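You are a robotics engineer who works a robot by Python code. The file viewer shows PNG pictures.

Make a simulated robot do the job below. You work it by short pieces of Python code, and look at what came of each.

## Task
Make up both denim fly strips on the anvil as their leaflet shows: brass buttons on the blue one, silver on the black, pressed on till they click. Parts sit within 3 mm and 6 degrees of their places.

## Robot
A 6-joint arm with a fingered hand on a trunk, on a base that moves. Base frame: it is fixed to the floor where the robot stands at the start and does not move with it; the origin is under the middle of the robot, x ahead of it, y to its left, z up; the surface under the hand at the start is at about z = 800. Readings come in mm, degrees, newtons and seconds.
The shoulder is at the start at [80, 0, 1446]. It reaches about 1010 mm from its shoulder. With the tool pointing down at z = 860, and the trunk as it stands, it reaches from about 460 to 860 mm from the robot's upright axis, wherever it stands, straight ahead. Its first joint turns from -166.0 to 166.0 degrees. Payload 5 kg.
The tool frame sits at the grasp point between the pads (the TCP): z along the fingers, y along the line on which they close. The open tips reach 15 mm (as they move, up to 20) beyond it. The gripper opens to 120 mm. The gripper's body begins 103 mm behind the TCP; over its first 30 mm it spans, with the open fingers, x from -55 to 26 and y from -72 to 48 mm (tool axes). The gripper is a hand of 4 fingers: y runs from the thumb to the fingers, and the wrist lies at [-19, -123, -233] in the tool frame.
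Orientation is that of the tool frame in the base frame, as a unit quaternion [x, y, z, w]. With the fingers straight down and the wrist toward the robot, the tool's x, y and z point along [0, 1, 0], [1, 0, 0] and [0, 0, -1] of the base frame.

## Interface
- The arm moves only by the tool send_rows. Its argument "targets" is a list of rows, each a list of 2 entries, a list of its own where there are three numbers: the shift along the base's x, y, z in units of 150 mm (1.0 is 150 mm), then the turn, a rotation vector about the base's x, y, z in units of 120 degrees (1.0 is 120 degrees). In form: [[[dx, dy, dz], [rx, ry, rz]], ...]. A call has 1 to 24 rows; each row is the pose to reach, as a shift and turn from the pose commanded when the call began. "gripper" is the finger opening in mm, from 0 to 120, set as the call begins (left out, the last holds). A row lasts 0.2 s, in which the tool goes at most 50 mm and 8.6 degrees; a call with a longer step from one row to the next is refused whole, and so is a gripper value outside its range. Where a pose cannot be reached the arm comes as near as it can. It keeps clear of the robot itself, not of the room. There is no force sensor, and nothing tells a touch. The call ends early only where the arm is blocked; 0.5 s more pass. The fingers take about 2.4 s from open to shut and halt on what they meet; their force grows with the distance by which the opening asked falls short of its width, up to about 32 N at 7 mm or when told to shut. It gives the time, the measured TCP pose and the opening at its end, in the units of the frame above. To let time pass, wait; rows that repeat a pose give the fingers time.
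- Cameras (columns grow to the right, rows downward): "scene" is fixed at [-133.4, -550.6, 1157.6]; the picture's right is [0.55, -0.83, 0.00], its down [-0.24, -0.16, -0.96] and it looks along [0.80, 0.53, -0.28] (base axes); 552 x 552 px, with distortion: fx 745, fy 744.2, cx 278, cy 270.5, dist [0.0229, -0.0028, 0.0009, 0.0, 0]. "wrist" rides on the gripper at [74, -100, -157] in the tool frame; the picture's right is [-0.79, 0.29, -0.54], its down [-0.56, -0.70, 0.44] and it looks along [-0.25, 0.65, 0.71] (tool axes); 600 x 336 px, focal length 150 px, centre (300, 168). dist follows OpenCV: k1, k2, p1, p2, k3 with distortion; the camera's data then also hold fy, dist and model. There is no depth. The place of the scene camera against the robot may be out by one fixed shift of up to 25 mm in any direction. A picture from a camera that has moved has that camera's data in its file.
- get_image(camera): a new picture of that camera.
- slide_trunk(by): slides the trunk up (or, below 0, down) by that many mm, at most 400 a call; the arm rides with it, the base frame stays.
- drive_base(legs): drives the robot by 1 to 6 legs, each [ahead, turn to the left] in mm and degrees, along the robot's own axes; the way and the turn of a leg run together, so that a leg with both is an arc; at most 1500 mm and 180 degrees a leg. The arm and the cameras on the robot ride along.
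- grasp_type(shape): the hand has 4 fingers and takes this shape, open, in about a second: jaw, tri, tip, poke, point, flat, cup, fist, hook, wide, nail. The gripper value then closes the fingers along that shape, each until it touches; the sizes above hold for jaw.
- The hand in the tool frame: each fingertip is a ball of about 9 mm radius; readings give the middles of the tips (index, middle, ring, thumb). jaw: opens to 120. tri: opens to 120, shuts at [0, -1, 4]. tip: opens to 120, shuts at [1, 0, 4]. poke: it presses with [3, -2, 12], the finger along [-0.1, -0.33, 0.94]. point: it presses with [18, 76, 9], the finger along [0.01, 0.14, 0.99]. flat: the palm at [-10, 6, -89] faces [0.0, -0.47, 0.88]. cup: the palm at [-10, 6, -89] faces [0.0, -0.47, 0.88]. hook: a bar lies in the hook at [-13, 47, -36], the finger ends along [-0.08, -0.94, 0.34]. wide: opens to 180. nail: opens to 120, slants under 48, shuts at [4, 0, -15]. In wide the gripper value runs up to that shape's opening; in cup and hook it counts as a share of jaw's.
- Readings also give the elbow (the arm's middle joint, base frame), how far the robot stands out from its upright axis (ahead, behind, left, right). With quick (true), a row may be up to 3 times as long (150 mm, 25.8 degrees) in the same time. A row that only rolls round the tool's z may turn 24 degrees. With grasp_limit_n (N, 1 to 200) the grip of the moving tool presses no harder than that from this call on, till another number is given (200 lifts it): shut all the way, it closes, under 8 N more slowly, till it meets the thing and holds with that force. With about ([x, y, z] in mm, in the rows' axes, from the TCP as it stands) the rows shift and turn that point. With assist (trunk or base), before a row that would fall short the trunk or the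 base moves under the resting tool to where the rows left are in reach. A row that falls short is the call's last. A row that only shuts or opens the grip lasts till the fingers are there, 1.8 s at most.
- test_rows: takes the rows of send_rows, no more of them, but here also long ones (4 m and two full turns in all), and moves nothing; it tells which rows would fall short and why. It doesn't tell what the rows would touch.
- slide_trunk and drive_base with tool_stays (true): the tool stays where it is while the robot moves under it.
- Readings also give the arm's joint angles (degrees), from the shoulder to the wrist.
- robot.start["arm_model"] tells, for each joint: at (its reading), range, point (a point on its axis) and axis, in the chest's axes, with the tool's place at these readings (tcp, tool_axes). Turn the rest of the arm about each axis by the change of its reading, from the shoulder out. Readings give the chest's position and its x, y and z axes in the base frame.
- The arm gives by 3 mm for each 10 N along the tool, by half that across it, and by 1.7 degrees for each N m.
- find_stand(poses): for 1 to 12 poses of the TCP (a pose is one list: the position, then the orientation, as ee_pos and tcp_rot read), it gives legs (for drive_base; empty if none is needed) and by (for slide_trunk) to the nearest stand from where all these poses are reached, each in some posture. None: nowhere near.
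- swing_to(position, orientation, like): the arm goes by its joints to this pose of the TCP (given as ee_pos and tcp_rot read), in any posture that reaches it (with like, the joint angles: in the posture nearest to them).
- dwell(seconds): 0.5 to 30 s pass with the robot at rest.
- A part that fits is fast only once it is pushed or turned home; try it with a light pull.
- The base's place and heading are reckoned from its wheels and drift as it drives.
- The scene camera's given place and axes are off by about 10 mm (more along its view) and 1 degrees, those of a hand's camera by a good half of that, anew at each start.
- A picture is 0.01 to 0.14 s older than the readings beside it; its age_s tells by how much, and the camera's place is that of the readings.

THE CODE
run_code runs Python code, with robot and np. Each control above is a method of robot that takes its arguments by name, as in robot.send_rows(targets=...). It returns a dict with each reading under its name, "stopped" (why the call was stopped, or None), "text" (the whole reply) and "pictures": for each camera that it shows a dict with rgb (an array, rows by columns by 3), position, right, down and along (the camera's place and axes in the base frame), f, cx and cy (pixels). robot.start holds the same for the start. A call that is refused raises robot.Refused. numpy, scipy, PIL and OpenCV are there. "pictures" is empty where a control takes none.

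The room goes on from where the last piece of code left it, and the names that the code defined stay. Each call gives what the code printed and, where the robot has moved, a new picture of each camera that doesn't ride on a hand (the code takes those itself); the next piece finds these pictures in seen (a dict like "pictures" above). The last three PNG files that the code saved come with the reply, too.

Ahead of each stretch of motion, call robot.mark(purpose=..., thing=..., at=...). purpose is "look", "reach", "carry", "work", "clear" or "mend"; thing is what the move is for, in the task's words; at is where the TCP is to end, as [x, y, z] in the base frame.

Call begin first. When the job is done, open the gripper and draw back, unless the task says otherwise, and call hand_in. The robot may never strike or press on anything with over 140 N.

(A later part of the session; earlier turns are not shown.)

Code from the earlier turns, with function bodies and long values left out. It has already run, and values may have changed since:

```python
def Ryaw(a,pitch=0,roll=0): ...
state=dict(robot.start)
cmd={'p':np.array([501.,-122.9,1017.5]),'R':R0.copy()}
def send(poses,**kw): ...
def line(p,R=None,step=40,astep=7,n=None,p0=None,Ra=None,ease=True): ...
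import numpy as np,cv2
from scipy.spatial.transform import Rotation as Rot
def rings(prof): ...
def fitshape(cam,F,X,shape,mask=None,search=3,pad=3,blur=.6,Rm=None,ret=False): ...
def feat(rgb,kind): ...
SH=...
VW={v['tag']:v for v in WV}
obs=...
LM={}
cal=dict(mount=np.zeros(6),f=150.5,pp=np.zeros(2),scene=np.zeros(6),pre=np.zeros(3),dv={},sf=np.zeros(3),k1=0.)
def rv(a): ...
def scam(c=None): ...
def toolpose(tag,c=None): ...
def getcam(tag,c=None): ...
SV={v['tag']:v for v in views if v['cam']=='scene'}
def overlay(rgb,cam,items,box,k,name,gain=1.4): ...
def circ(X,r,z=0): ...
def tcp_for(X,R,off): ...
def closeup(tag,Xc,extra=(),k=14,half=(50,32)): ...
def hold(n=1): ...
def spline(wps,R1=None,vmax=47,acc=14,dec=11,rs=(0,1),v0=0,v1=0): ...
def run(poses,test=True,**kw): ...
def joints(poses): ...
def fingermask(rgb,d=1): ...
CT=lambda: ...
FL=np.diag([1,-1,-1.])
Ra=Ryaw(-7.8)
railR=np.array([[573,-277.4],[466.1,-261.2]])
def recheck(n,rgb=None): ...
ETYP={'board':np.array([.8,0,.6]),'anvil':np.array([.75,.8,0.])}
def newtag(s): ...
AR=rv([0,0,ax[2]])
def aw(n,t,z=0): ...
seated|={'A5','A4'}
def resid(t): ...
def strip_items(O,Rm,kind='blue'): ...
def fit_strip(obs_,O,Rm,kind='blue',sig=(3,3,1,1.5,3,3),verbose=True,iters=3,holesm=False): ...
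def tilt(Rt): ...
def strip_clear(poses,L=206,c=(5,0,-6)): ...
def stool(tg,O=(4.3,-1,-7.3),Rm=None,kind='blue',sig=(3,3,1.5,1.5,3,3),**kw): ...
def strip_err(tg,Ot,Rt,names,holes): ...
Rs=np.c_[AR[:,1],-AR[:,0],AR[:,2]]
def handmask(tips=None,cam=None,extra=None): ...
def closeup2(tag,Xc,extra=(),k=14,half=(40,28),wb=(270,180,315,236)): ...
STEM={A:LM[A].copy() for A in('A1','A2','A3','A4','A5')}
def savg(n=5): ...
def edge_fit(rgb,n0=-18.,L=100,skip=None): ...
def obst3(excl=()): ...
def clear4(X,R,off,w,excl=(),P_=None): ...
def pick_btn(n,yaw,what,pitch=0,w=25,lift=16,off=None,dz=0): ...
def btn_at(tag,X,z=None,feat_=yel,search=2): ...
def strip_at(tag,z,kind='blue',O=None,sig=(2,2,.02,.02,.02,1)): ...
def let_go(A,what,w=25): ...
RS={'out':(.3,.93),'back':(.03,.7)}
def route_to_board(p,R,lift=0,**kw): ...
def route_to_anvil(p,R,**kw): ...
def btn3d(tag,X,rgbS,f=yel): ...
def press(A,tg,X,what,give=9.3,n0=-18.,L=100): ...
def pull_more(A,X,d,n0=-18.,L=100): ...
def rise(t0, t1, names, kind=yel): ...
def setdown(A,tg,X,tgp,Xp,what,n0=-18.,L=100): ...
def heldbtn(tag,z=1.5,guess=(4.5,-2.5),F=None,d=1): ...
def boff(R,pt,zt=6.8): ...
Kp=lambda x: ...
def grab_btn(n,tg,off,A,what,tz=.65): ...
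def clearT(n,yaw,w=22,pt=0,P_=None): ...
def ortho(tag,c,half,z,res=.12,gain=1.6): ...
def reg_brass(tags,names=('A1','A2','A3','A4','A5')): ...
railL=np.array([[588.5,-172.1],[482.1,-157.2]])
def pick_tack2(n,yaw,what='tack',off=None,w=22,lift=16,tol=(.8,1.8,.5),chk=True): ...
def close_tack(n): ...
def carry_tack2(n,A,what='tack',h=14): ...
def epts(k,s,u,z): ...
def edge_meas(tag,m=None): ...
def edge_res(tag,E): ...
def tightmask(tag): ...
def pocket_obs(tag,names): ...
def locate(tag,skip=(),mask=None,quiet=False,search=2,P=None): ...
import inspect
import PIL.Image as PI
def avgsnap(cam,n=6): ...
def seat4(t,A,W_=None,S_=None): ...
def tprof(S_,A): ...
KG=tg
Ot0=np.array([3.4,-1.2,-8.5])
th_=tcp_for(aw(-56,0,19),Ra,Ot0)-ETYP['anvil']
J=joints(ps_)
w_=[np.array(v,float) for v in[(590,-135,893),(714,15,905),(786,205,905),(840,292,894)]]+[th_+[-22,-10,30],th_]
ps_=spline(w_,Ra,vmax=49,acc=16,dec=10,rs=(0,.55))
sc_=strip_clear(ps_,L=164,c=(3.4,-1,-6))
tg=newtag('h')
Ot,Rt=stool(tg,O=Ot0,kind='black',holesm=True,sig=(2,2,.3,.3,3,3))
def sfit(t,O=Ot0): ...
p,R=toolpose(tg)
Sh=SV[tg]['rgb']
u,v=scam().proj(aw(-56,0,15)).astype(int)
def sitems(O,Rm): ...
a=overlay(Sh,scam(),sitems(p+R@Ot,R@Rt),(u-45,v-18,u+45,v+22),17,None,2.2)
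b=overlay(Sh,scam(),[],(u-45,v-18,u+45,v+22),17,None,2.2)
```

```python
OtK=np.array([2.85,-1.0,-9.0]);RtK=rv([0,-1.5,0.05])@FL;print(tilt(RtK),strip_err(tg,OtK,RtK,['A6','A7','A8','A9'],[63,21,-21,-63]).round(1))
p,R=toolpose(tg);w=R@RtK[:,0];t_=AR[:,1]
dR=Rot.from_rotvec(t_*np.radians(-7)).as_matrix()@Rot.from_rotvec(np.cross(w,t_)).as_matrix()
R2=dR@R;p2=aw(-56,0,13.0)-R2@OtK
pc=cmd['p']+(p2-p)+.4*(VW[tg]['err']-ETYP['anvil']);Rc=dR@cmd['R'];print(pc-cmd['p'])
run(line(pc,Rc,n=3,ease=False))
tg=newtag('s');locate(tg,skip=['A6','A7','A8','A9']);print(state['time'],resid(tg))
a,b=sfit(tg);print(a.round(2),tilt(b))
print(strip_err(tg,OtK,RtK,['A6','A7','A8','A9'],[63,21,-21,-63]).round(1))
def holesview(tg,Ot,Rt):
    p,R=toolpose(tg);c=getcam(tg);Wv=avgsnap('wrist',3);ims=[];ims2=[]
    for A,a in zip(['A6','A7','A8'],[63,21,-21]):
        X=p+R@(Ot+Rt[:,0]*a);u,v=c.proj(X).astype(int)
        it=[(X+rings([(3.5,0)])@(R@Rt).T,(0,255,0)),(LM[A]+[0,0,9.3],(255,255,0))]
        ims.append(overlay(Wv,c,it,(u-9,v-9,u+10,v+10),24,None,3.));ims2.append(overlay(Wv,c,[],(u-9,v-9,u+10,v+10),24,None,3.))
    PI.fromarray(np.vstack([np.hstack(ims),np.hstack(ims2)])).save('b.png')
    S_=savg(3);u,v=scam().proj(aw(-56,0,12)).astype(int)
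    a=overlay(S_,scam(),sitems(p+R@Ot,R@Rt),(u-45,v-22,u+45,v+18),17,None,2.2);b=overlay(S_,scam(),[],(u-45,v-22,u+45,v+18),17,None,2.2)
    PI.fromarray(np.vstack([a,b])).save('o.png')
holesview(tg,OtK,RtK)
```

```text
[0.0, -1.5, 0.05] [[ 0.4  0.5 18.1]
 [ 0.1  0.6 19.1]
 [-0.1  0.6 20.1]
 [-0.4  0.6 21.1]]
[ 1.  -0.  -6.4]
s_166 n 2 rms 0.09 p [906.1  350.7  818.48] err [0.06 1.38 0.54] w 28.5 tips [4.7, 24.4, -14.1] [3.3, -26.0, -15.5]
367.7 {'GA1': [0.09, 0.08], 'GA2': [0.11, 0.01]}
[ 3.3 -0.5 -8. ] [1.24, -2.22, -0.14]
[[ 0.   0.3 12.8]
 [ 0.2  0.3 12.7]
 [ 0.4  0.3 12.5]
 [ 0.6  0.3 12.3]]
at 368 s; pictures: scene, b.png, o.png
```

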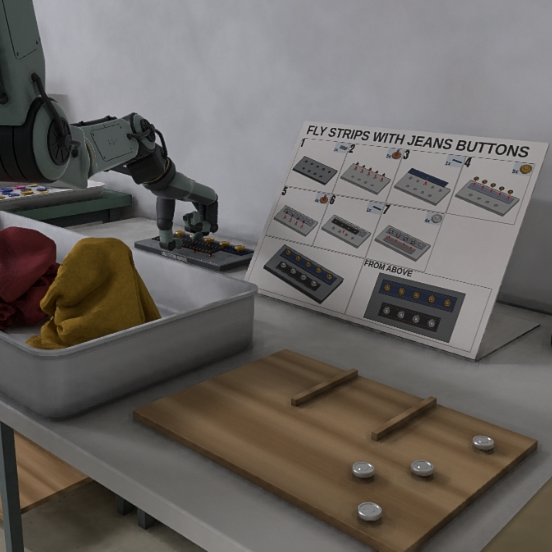

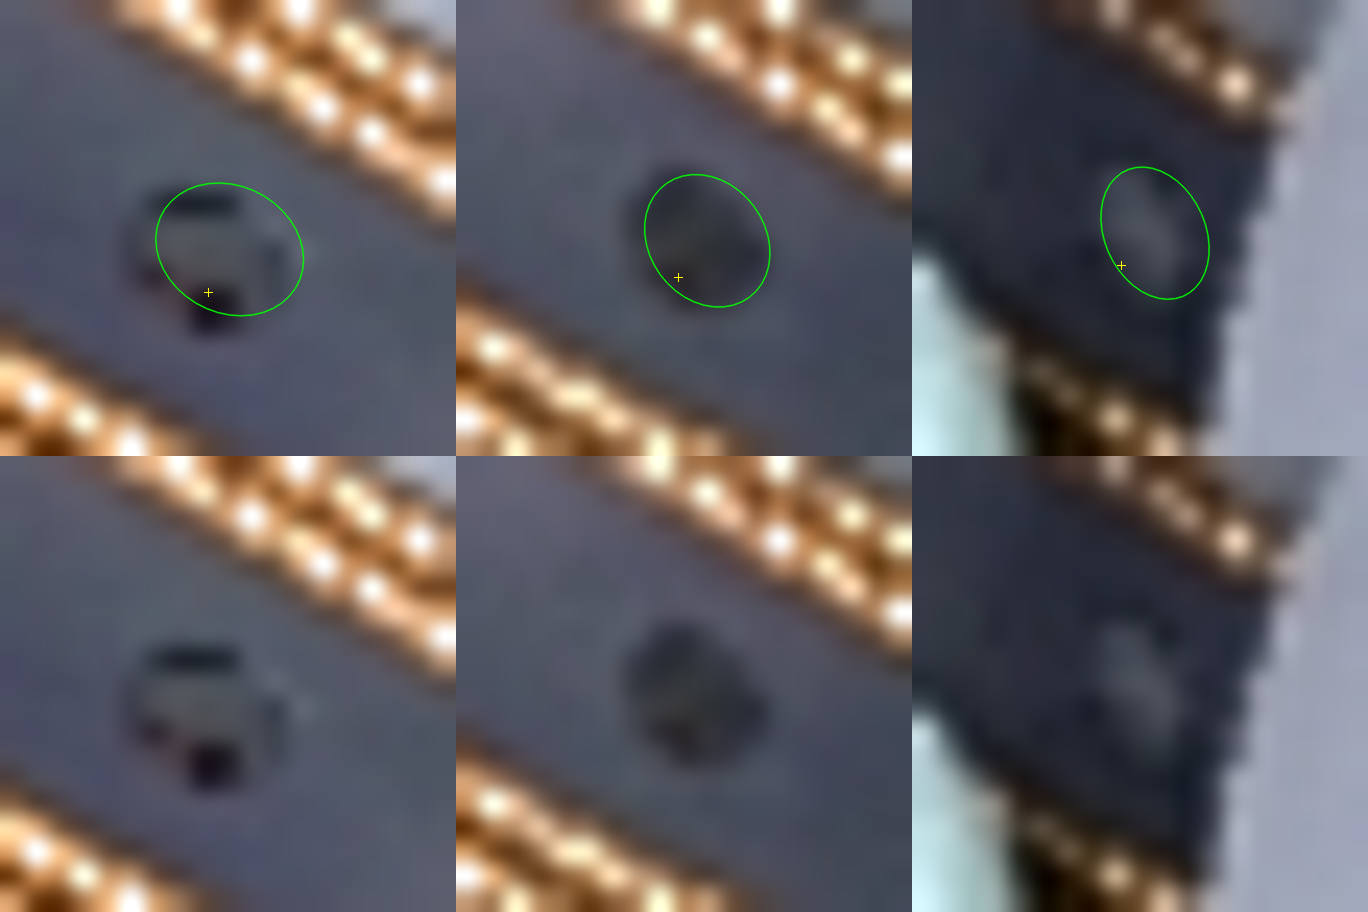

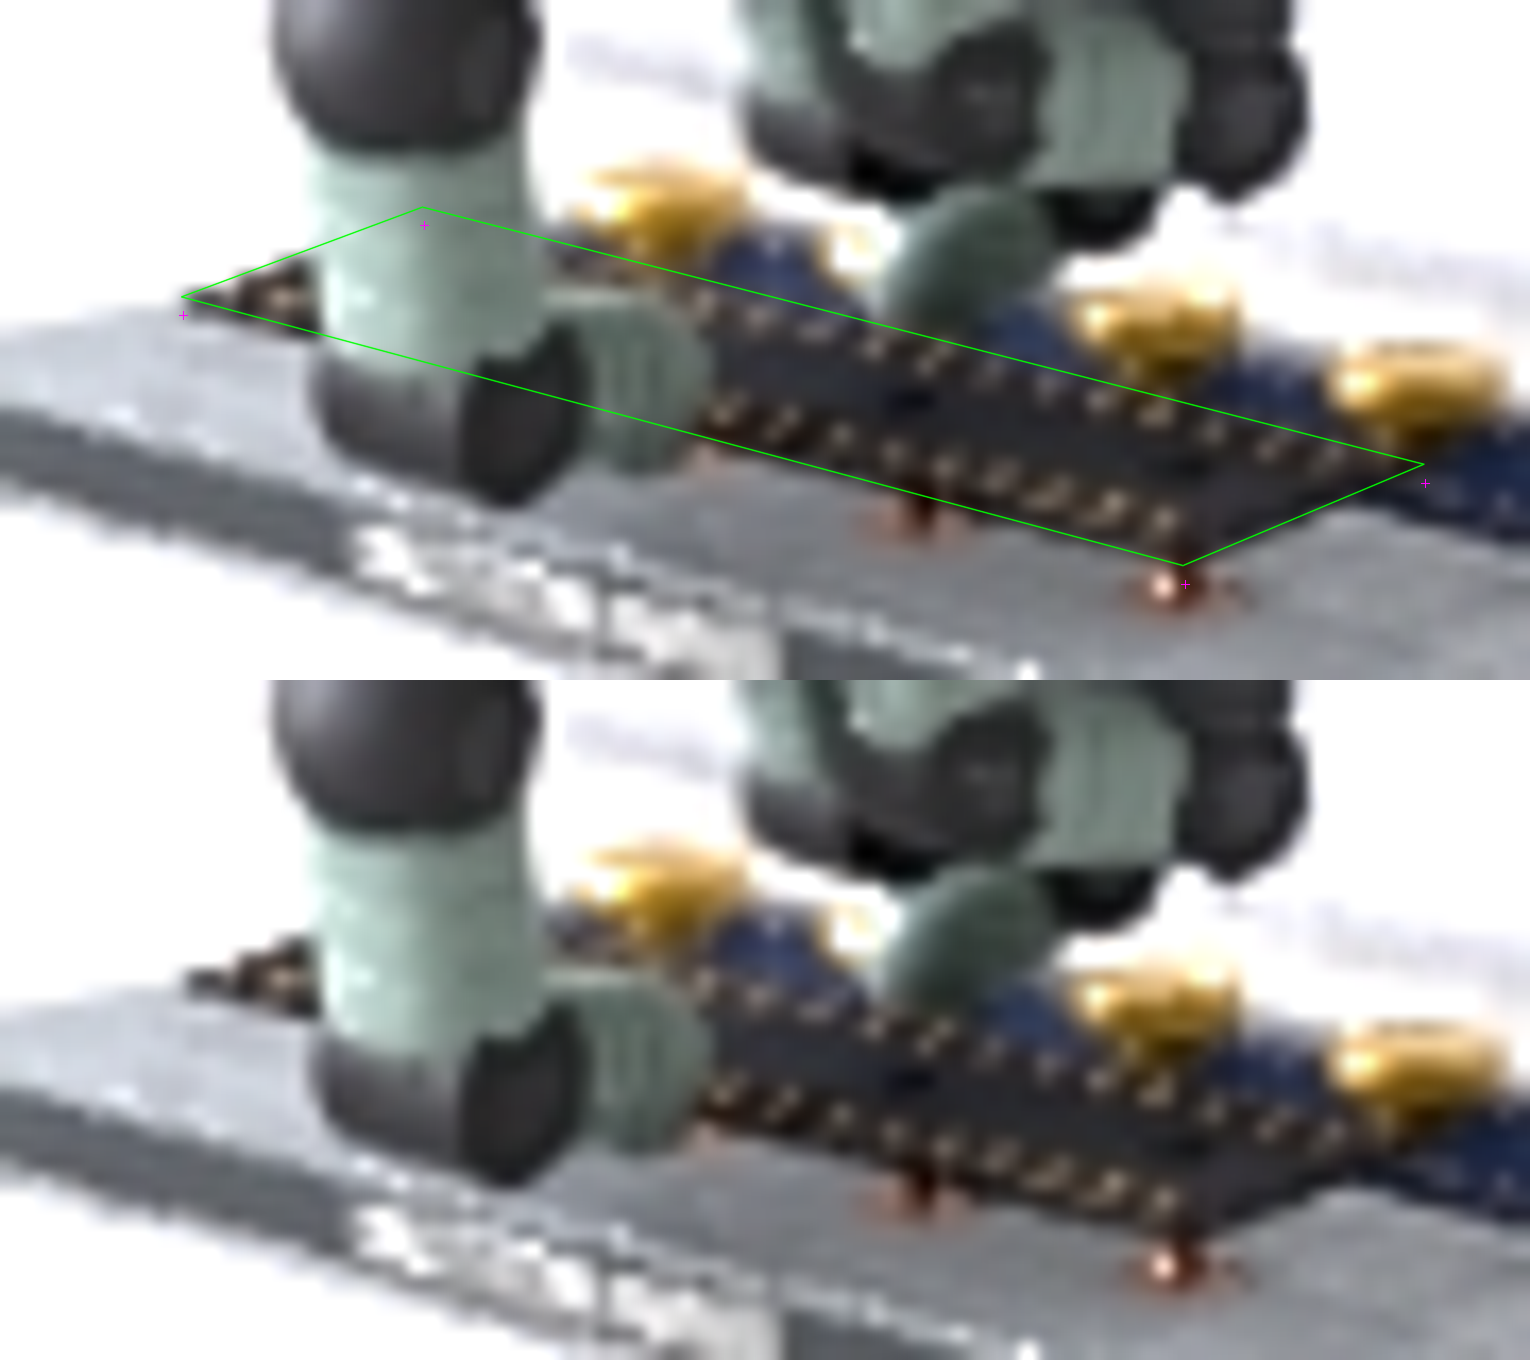

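```python
OtK=np.array([3.7,-1.3,-9.5]);RtK=rv([0,-1.9,0.0])@FL
print(strip_err(tg,OtK,RtK,['A6','A7','A8','A9'],[63,21,-21,-63]).round(1))
p,R=toolpose(tg);d=aw(-56,0,8.6)-(p+R@OtK);print(d@AR)
dl=d.copy();dl[2]=0
send([(cmd['p']+dl*.85+[0,0,d[2]*.35],cmd['R']),(cmd['p']+dl*.85+[0,0,d[2]],cmd['R'])])
tg=newtag('s');locate(tg,skip=['A6','A7','A8','A9']);print(state['time'],resid(tg))
a,b=sfit(tg);print(a.round(2),tilt(b))
print(strip_err(tg,OtK,RtK,['A6','A7','A8','A9'],[63,21,-21,-63]).round(1))
holesview(tg,OtK,RtK)
```

```text
[[-0.3  1.1 12.9]
 [-0.1  1.1 13. ]
 [ 0.1  1.1 13.1]
 [ 0.3  1.1 13.2]]
[ 0.  -1.1 -4.5]
s_167 n 2 rms 0.11 p [905.85 349.54 813.87] err [-0.09  1.17  0.41] w 28.5 tips [4.7, 24.4, -14.1] [3.3, -26.0, -15.5]
368.4 {'GA1': [0.11, 0.11], 'GA2': [0.09, 0.03]}
[ 3.4 -0.5 -8. ] [1.11, -2.41, -0.02]
[[-0.4 -0.1  8.3]
 [-0.2 -0.1  8.4]
 [ 0.  -0.1  8.5]
 [ 0.2 -0.1  8.6]]
at 368 s; pictures: scene, b.png, o.png
```

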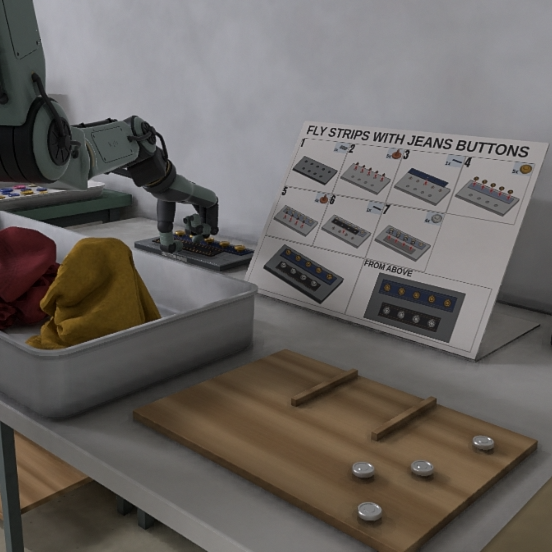

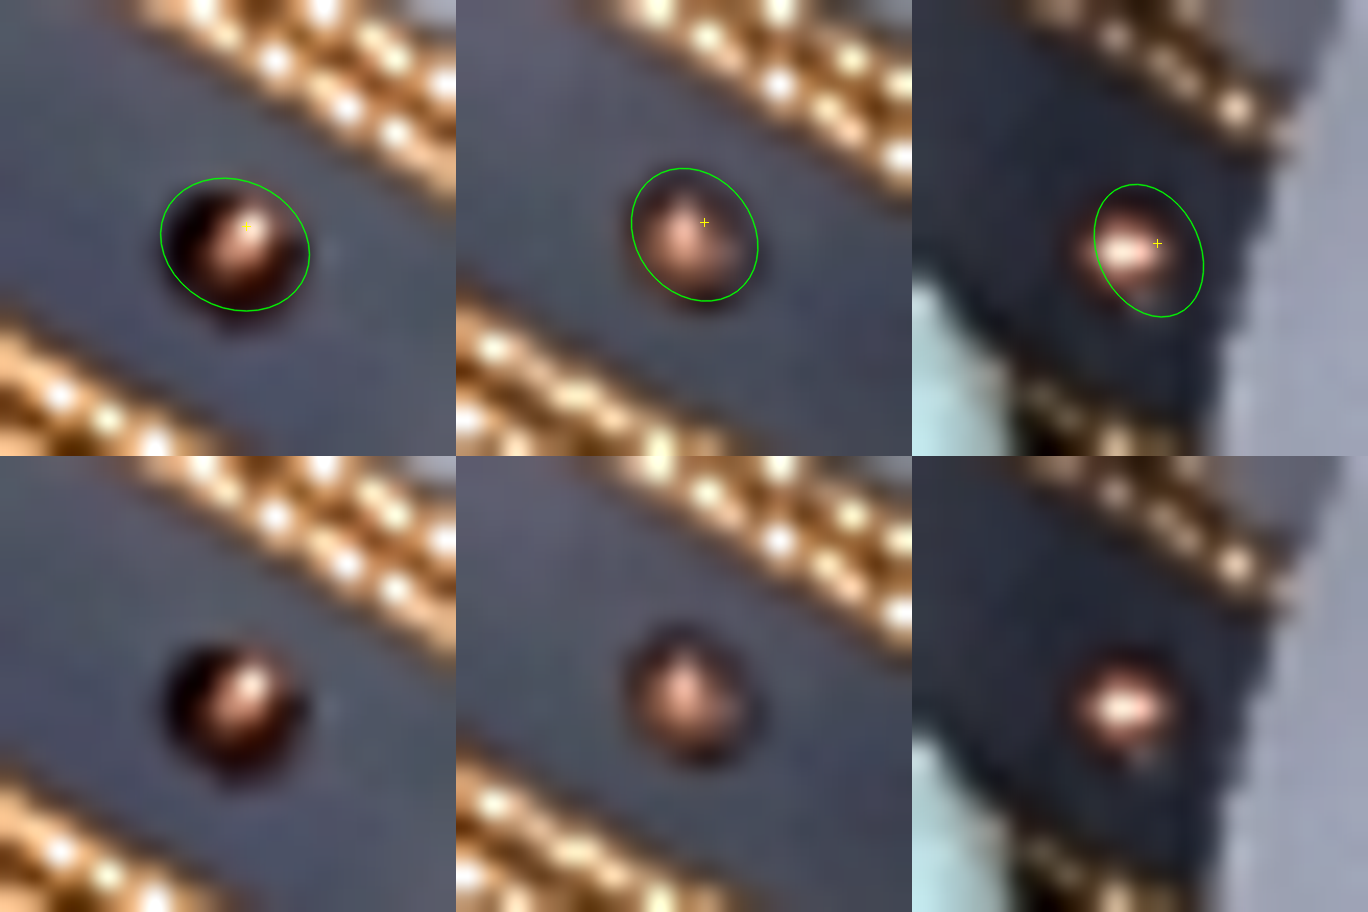

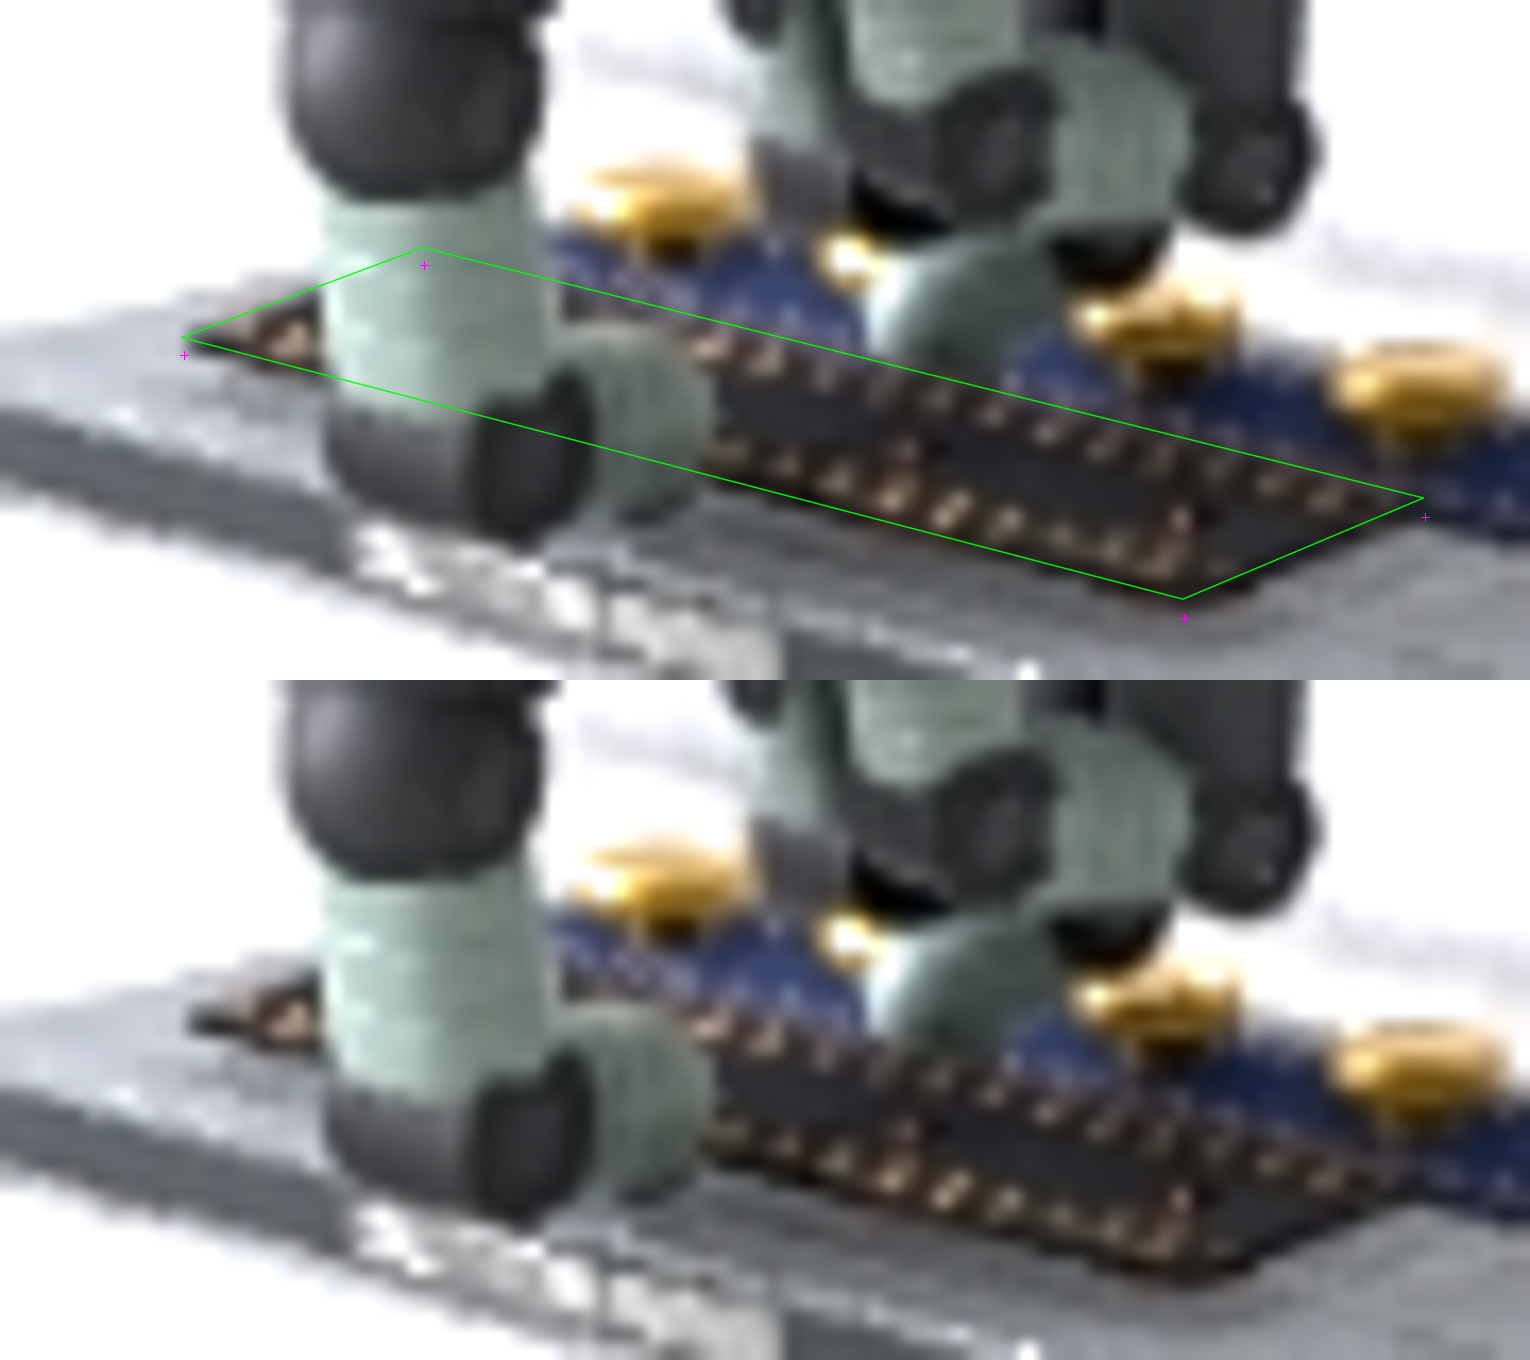

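```python
robot.mark(purpose='clear',thing='black strip',at=(cmd['p']+[0,0,20]).tolist())
send(hold(),gripper=36)
seated.clear()
tg=newtag('o');locate(tg);print(state['time'])
def strip_home(tg,O=None):
    O=aw(-56,0,2.2) if O is None else O
    O2,Rm=strip_at(tg,0,'black',O=O)
    print('strip',((O2-aw(0,0,0))@AR).round(2),'yaw',round(np.degrees(np.arctan2(np.cross(AR[:,1],Rm[:,0])[2],AR[:,1]@Rm[:,0])),2));return O2,Rm
O2,Rm2=strip_home(tg);S_=savg(4);print(edge_fit(S_,n0=-74,L=80))
overlay(VW[tg]['rgb'],getcam(tg),strip_items(O2,Rm2,'black')+[(LM[A]+[0,0,9.3],(255,255,0)) for A in('A6','A7','A8')],(215,135,335,225),11,'b.png',2.2)
u,v=scam().proj(aw(-56,0,12)).astype(int)
a=overlay(S_,scam(),sitems(aw(-56,0,2.2),Rs),(u-45,v-22,u+45,v+18),17,None,2.2);b=overlay(S_,scam(),[],(u-45,v-22,u+45,v+18),17,None,2.2)
PI.fromarray(np.vstack([a,b])).save('o.png')
```

```text
o_168 n 2 rms 0.11 p [906.08 349.55 814.17] err [0.14 1.18 0.7 ] w 35.2 tips [4.0, 27.7, -14.2] [2.7, -27.9, -17.4]
369.7
strip [-56.5  -0.7   2.2] yaw -0.1
[ 0.1 -0.1 -0.3]
at 370 s; pictures: scene, b.png, o.png
```

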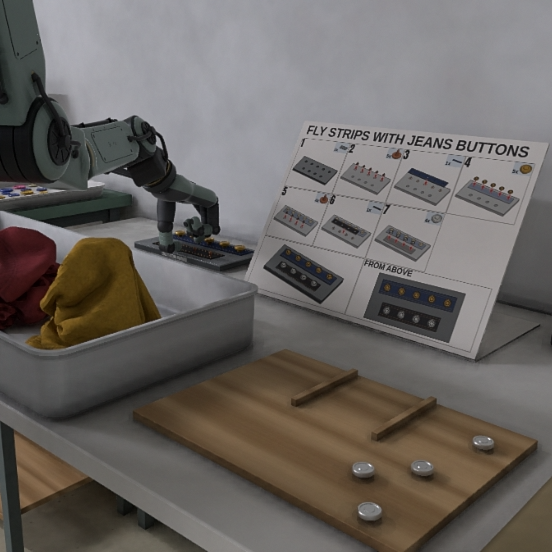

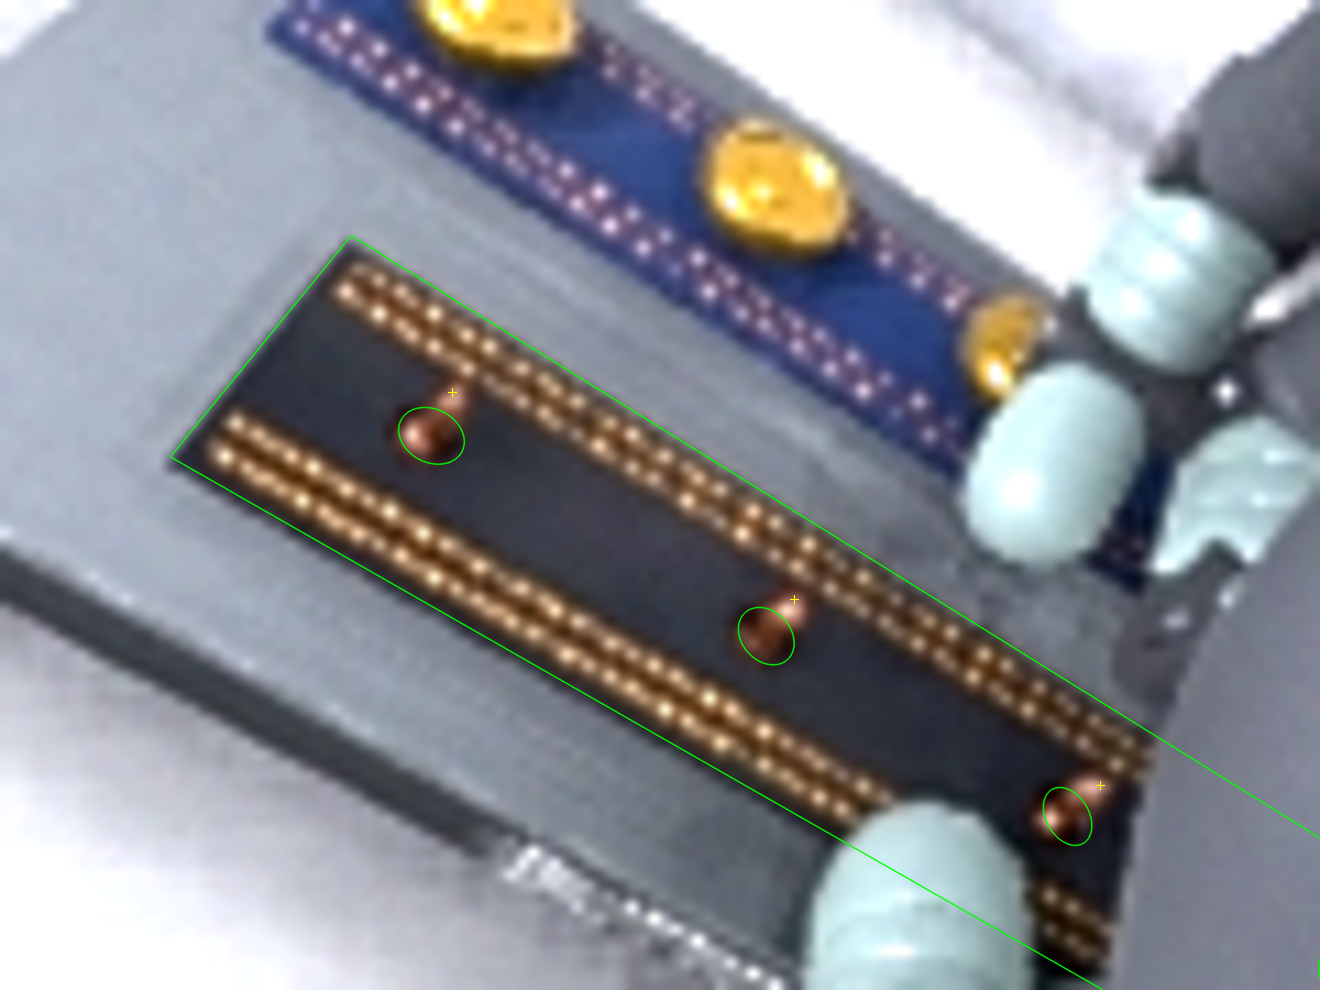

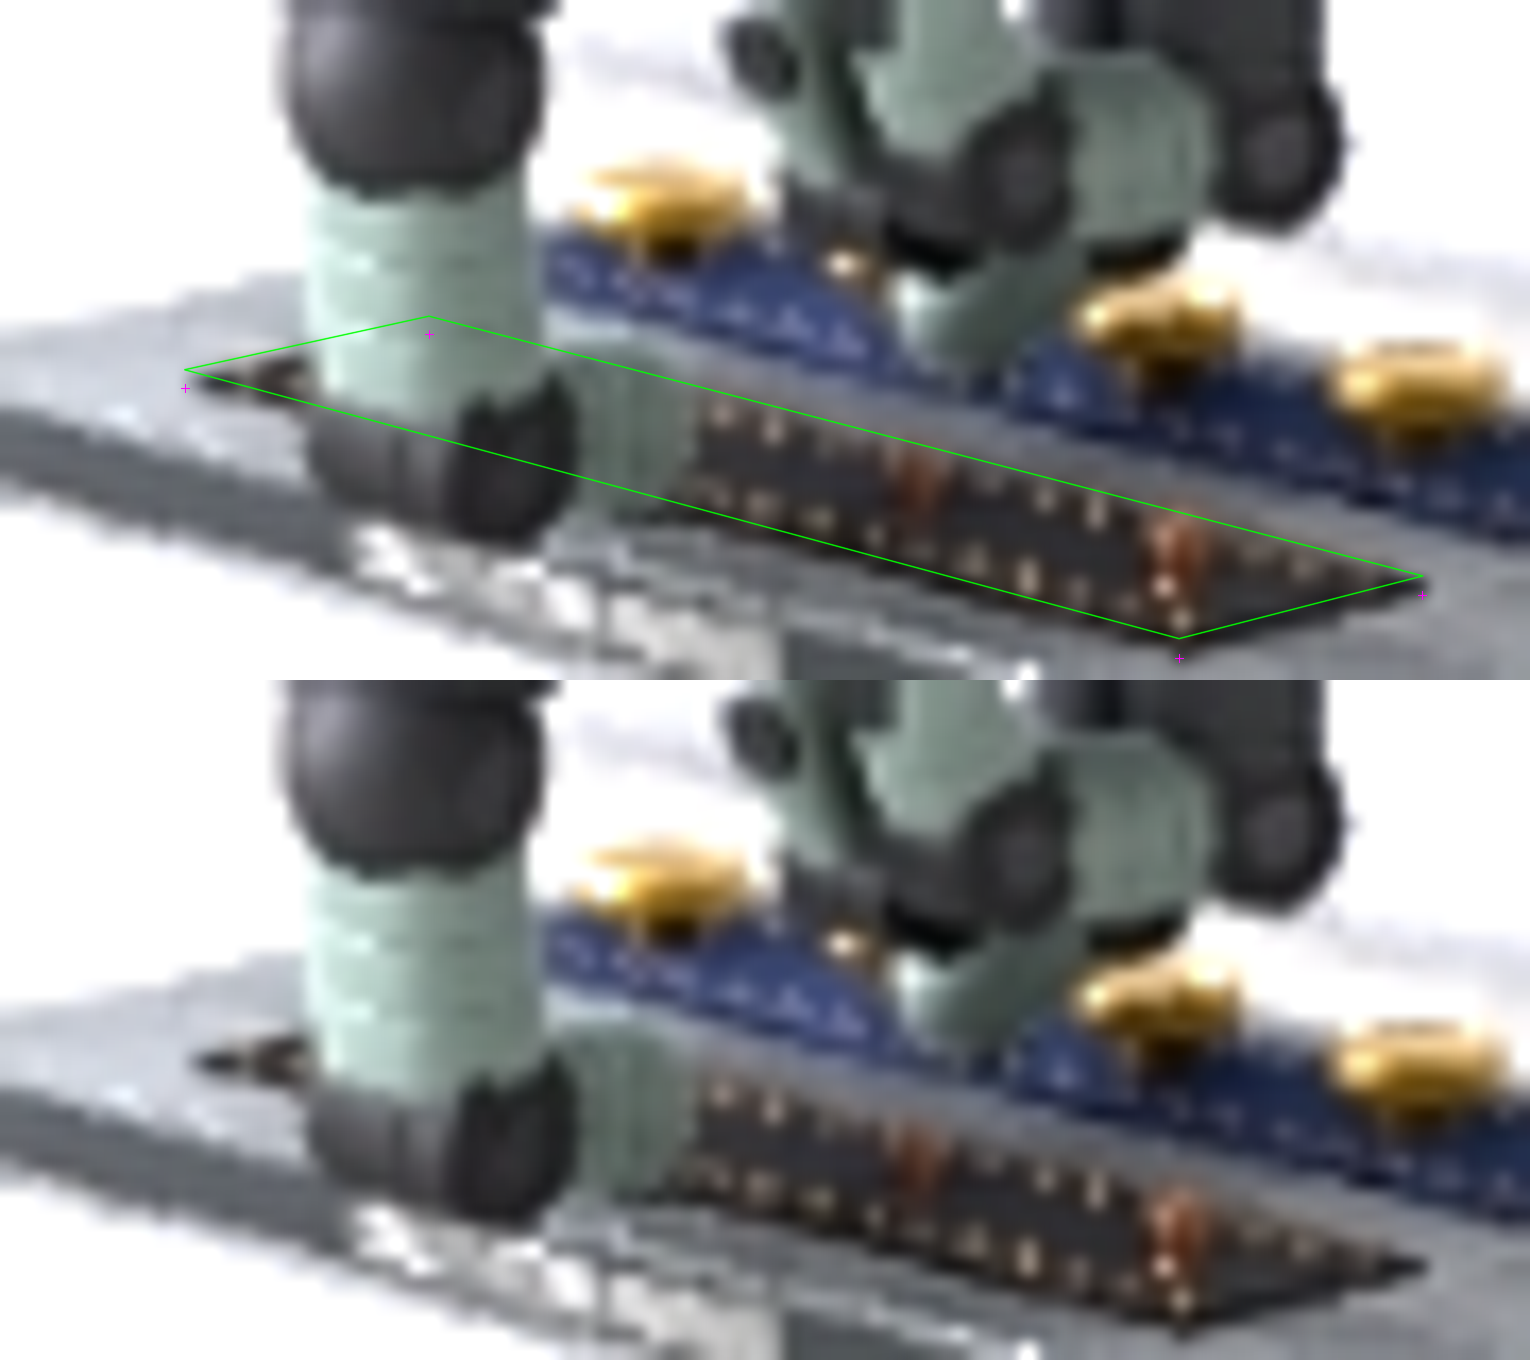

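```python
for A,dt in(('A6',0),('A7',.1),('A8',.5),('A9',.4)): STEM[A]=LM[A]+AR@[0,dt,0]
offB=np.array([4.2,-1.3,1.3])
for n in('V1','V2','V3','V4'):
    recheck(n)
    print(n,[(y,clear4(LM[n],Ryaw(y),offB,24,P_=obst3({n}))[0]) for y in(-45,-35,-25,-15,-8,0,10)])
for n,y in(('V1',-8),('V2',-8),('V3',-8),('V4',-25),('V4',-8)):
    R=Ryaw(y);ps_=route_to_board(tcp_for(LM[n],R,offB)+[0,0,13],R,18);J=joints(ps_);print(n,y,len(ps_),J[:,4].min().round(),J[-1,3:10].round())
```

```text
V1 scene offset px [-0.01, 0.14]
V1 [(-45, 2.7), (-35, 4.9), (-25, 9.4), (-15, 15.3), (-8, 18.7), (0, 13.1), (10, 7.4)]
V2 scene offset px [0.11, -0.08]
V2 [(-45, 2.4), (-35, 5.8), (-25, 11.5), (-15, 17.6), (-8, 21.5), (0, 23.7), (10, 25.5)]
V3 scene offset px [0.15, 0.14]
V3 [(-45, 21.9), (-35, 18.1), (-25, 17.0), (-15, 18.9), (-8, 21.8), (0, 26.5), (10, 33.4)]
V4 scene offset px [0.21, -0.02]
V4 [(-45, 43.9), (-35, 37.2), (-25, 31.6), (-15, 27.8), (-8, 24.6), (0, 19.5), (10, 13.8)]
V1 -8 22 -17.0 [ 85.  12.   0.  81.  37. -93. -89.]
V2 -8 23 -17.0 [ 81.  18.   0.  72.  37. -88. -87.]
V3 -8 22 -17.0 [ 72.  23.   0.  65.  37. -81. -82.]
V4 -25 24 -18.0 [ 92.  14.   0.  79.  36. -86. -81.]
V4 -8 24 -17.0 [ 91.  19.   0.  71.  37. -94. -95.]
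at 370 s; pictures: none, as the robot has not moved
```

```python
RS['out']=(.02,.25)
R=Ryaw(-7.8);ps_=route_to_board(tcp_for(LM['V3'],R,offB)+[0,0,13],R,18);J=joints(ps_);print(J[:,4].min().round(1))
assert J[:,4].min()>-15.5
tg,off=pick_btn('V3',-7.8,'silver button',pitch=0,w=24,lift=18,off=offB)
RS['out']=(.3,.93)
closeup2(tg,LM['V3'],[(circ(LM['V3']+[0,0,9],10),(0,255,255))],wb=(265,175,320,0))
```

```text
-13.5
V3 scene offset px [0.13, 0.13]
22 rows
V3h_169 n 2 rms 0.03 p [ 512.36 -359.1   823.1 ] err [-0.15 -1.5  -1.29] w 23.8 tips [4.4, 20.5, -13.7] [2.9, -21.4, -17.1]
V3 in tool [ 5.7 -1.4 13. ] ['V1', 'V2']
seen at [-0.3  1.5  0. ] [1.  0.7]
at 375 s; pictures: scene, c_V3h_169.png
```

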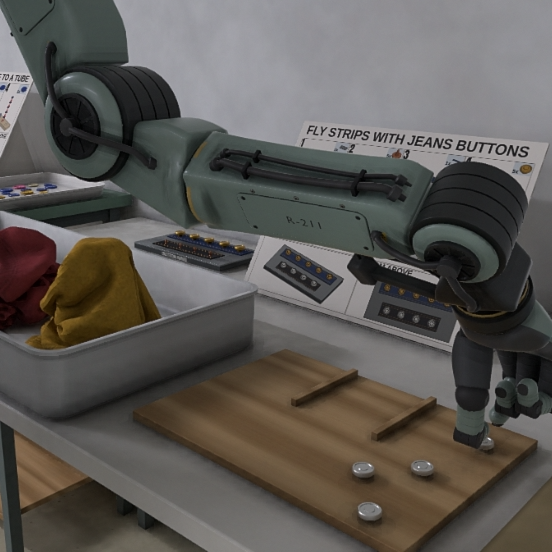

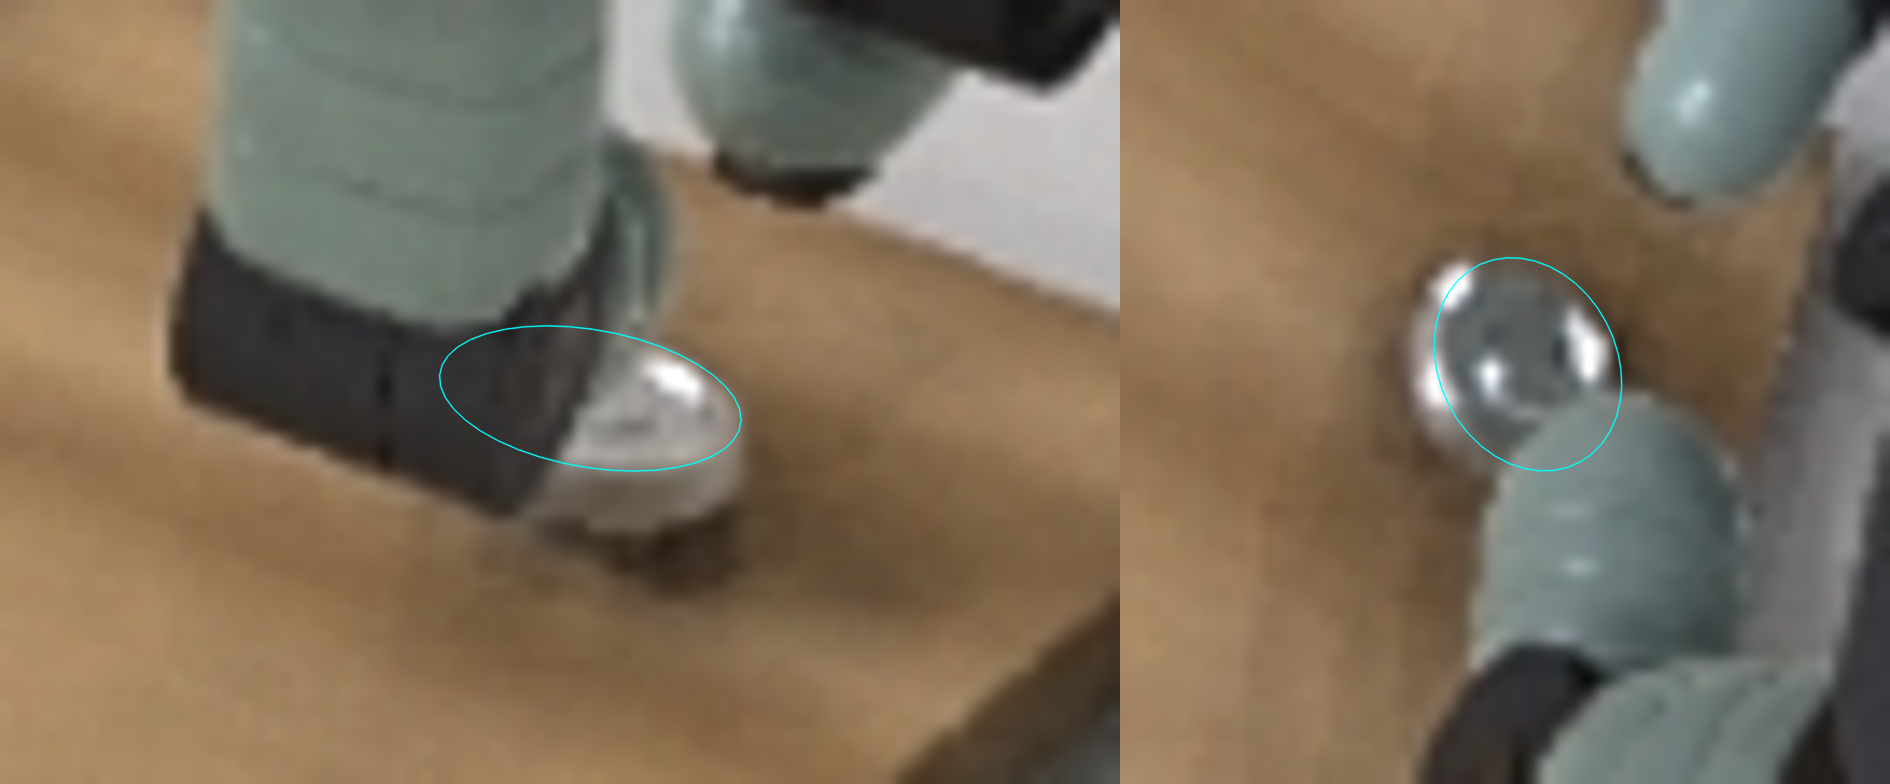

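```python
D=np.array([np.r_[toolpose(t)[0]-VW[t]['st']['ee_pos']] for t in VW if t in obs and len(obs[t])>=4 and VW[t]['st']['ee_pos'][0]<650 and VW[t]['st']['ee_pos'][2]<840 and t in cal['dv']])
print(len(D),D.mean(0).round(2),D.std(0).round(2));print(state['ee_pos'],toolpose(tg)[0],cal['dv'][tg].round(2))
c=getcam(tg);Wv=avgsnap('wrist',4)
it=[(circ(LM[k]+[0,0,9],9.7),(0,255,255)) for k in('V1','V2','V3','V4')]
for ra in(railL,railR):
    a=np.array(ra[1])-ra[0];a/=np.linalg.norm(a);b=np.array([-a[1],a[0]])*3.6
    it.append((np.array([[*(ra[0]+b),819.4],[*(ra[0]-b),819.4],[*(ra[1]-b),819.4],[*(ra[1]+b),819.4]]),(0,255,0)))
overlay(Wv,c,it,(60,90,360,336),5,'w.png',1.6)
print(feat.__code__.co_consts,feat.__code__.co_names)
```

```text
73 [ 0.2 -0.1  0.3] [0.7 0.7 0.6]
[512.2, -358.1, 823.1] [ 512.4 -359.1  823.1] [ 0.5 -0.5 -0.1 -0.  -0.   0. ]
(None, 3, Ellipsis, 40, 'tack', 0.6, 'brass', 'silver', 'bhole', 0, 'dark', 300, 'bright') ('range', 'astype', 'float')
at 375 s; pictures: w.png
```

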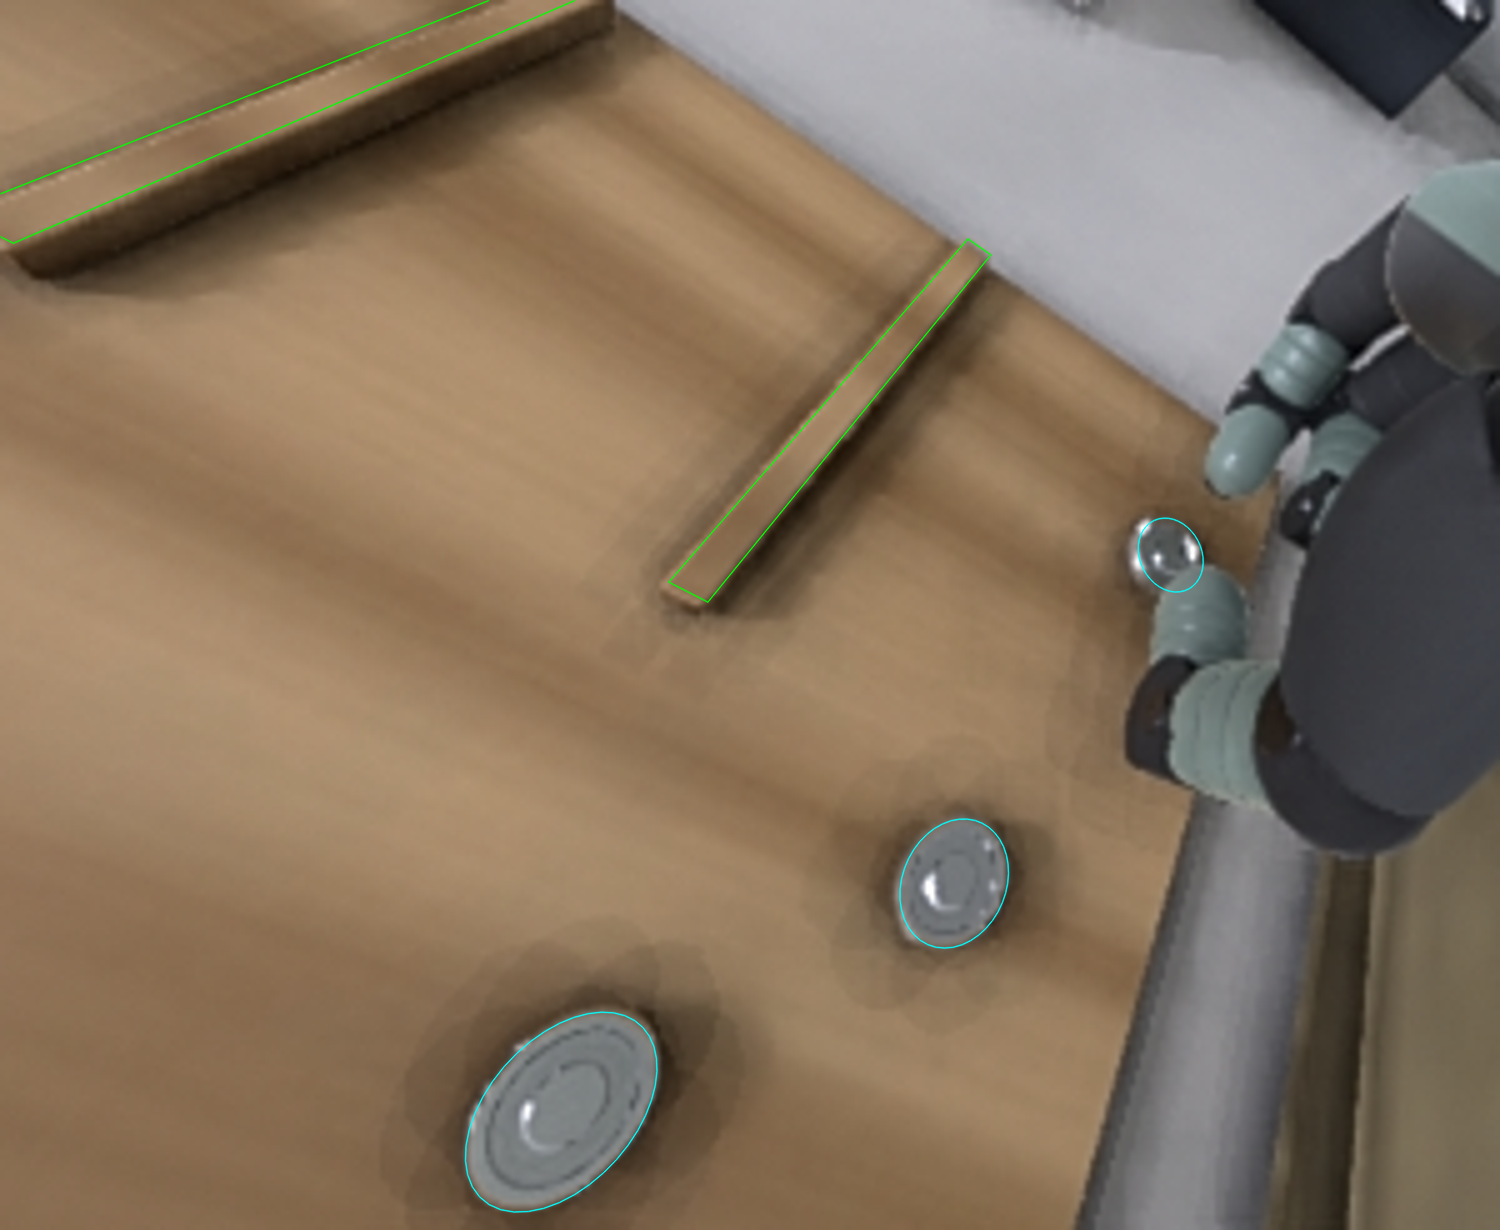

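```python
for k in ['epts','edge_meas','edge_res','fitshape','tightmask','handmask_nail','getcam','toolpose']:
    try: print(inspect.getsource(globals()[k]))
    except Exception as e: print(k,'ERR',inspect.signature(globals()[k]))
r=fitshape(c,feat(Wv,'silver'),LM['V3'],SH['silver'],fingermask(Wv),search=2);print(c.onz(r[0],LM['V3'][2])-LM['V3'],r[1:])
PI.fromarray(ortho('Kh',np.array([470,-215]),230,810,res=.4)).save('o.png')
```

```text
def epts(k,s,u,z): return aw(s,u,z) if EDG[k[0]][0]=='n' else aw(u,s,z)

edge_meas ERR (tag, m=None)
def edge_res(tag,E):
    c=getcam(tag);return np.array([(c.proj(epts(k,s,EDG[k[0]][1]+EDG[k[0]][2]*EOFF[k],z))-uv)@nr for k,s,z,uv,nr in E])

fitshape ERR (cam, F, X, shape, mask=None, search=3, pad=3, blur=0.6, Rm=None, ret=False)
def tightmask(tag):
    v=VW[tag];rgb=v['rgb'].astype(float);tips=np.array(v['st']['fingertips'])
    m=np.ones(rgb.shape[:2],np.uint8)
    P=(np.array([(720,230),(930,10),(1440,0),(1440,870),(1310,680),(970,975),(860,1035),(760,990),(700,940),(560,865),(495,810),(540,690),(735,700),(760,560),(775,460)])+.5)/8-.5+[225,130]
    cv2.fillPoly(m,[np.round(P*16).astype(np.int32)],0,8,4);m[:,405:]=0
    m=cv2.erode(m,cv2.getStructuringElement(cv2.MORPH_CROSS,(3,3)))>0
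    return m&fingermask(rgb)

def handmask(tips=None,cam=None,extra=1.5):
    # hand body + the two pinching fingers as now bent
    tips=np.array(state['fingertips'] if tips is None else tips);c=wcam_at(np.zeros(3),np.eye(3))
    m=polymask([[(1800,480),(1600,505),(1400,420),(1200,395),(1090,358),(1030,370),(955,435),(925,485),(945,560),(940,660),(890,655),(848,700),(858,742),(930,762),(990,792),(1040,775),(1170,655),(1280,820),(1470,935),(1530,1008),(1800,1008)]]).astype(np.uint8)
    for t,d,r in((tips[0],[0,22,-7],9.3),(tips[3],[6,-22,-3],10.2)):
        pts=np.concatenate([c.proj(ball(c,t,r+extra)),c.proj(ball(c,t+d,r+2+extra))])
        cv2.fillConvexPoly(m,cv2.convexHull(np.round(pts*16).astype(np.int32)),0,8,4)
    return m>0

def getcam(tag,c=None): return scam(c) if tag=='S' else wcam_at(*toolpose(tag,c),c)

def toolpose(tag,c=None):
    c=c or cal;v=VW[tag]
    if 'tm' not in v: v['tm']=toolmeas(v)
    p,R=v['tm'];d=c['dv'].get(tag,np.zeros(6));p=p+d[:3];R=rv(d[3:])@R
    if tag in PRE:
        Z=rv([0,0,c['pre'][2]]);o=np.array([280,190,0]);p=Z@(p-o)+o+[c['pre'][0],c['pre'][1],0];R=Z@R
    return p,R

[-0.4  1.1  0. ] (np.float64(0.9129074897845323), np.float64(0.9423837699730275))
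at 375 s; pictures: o.png
```

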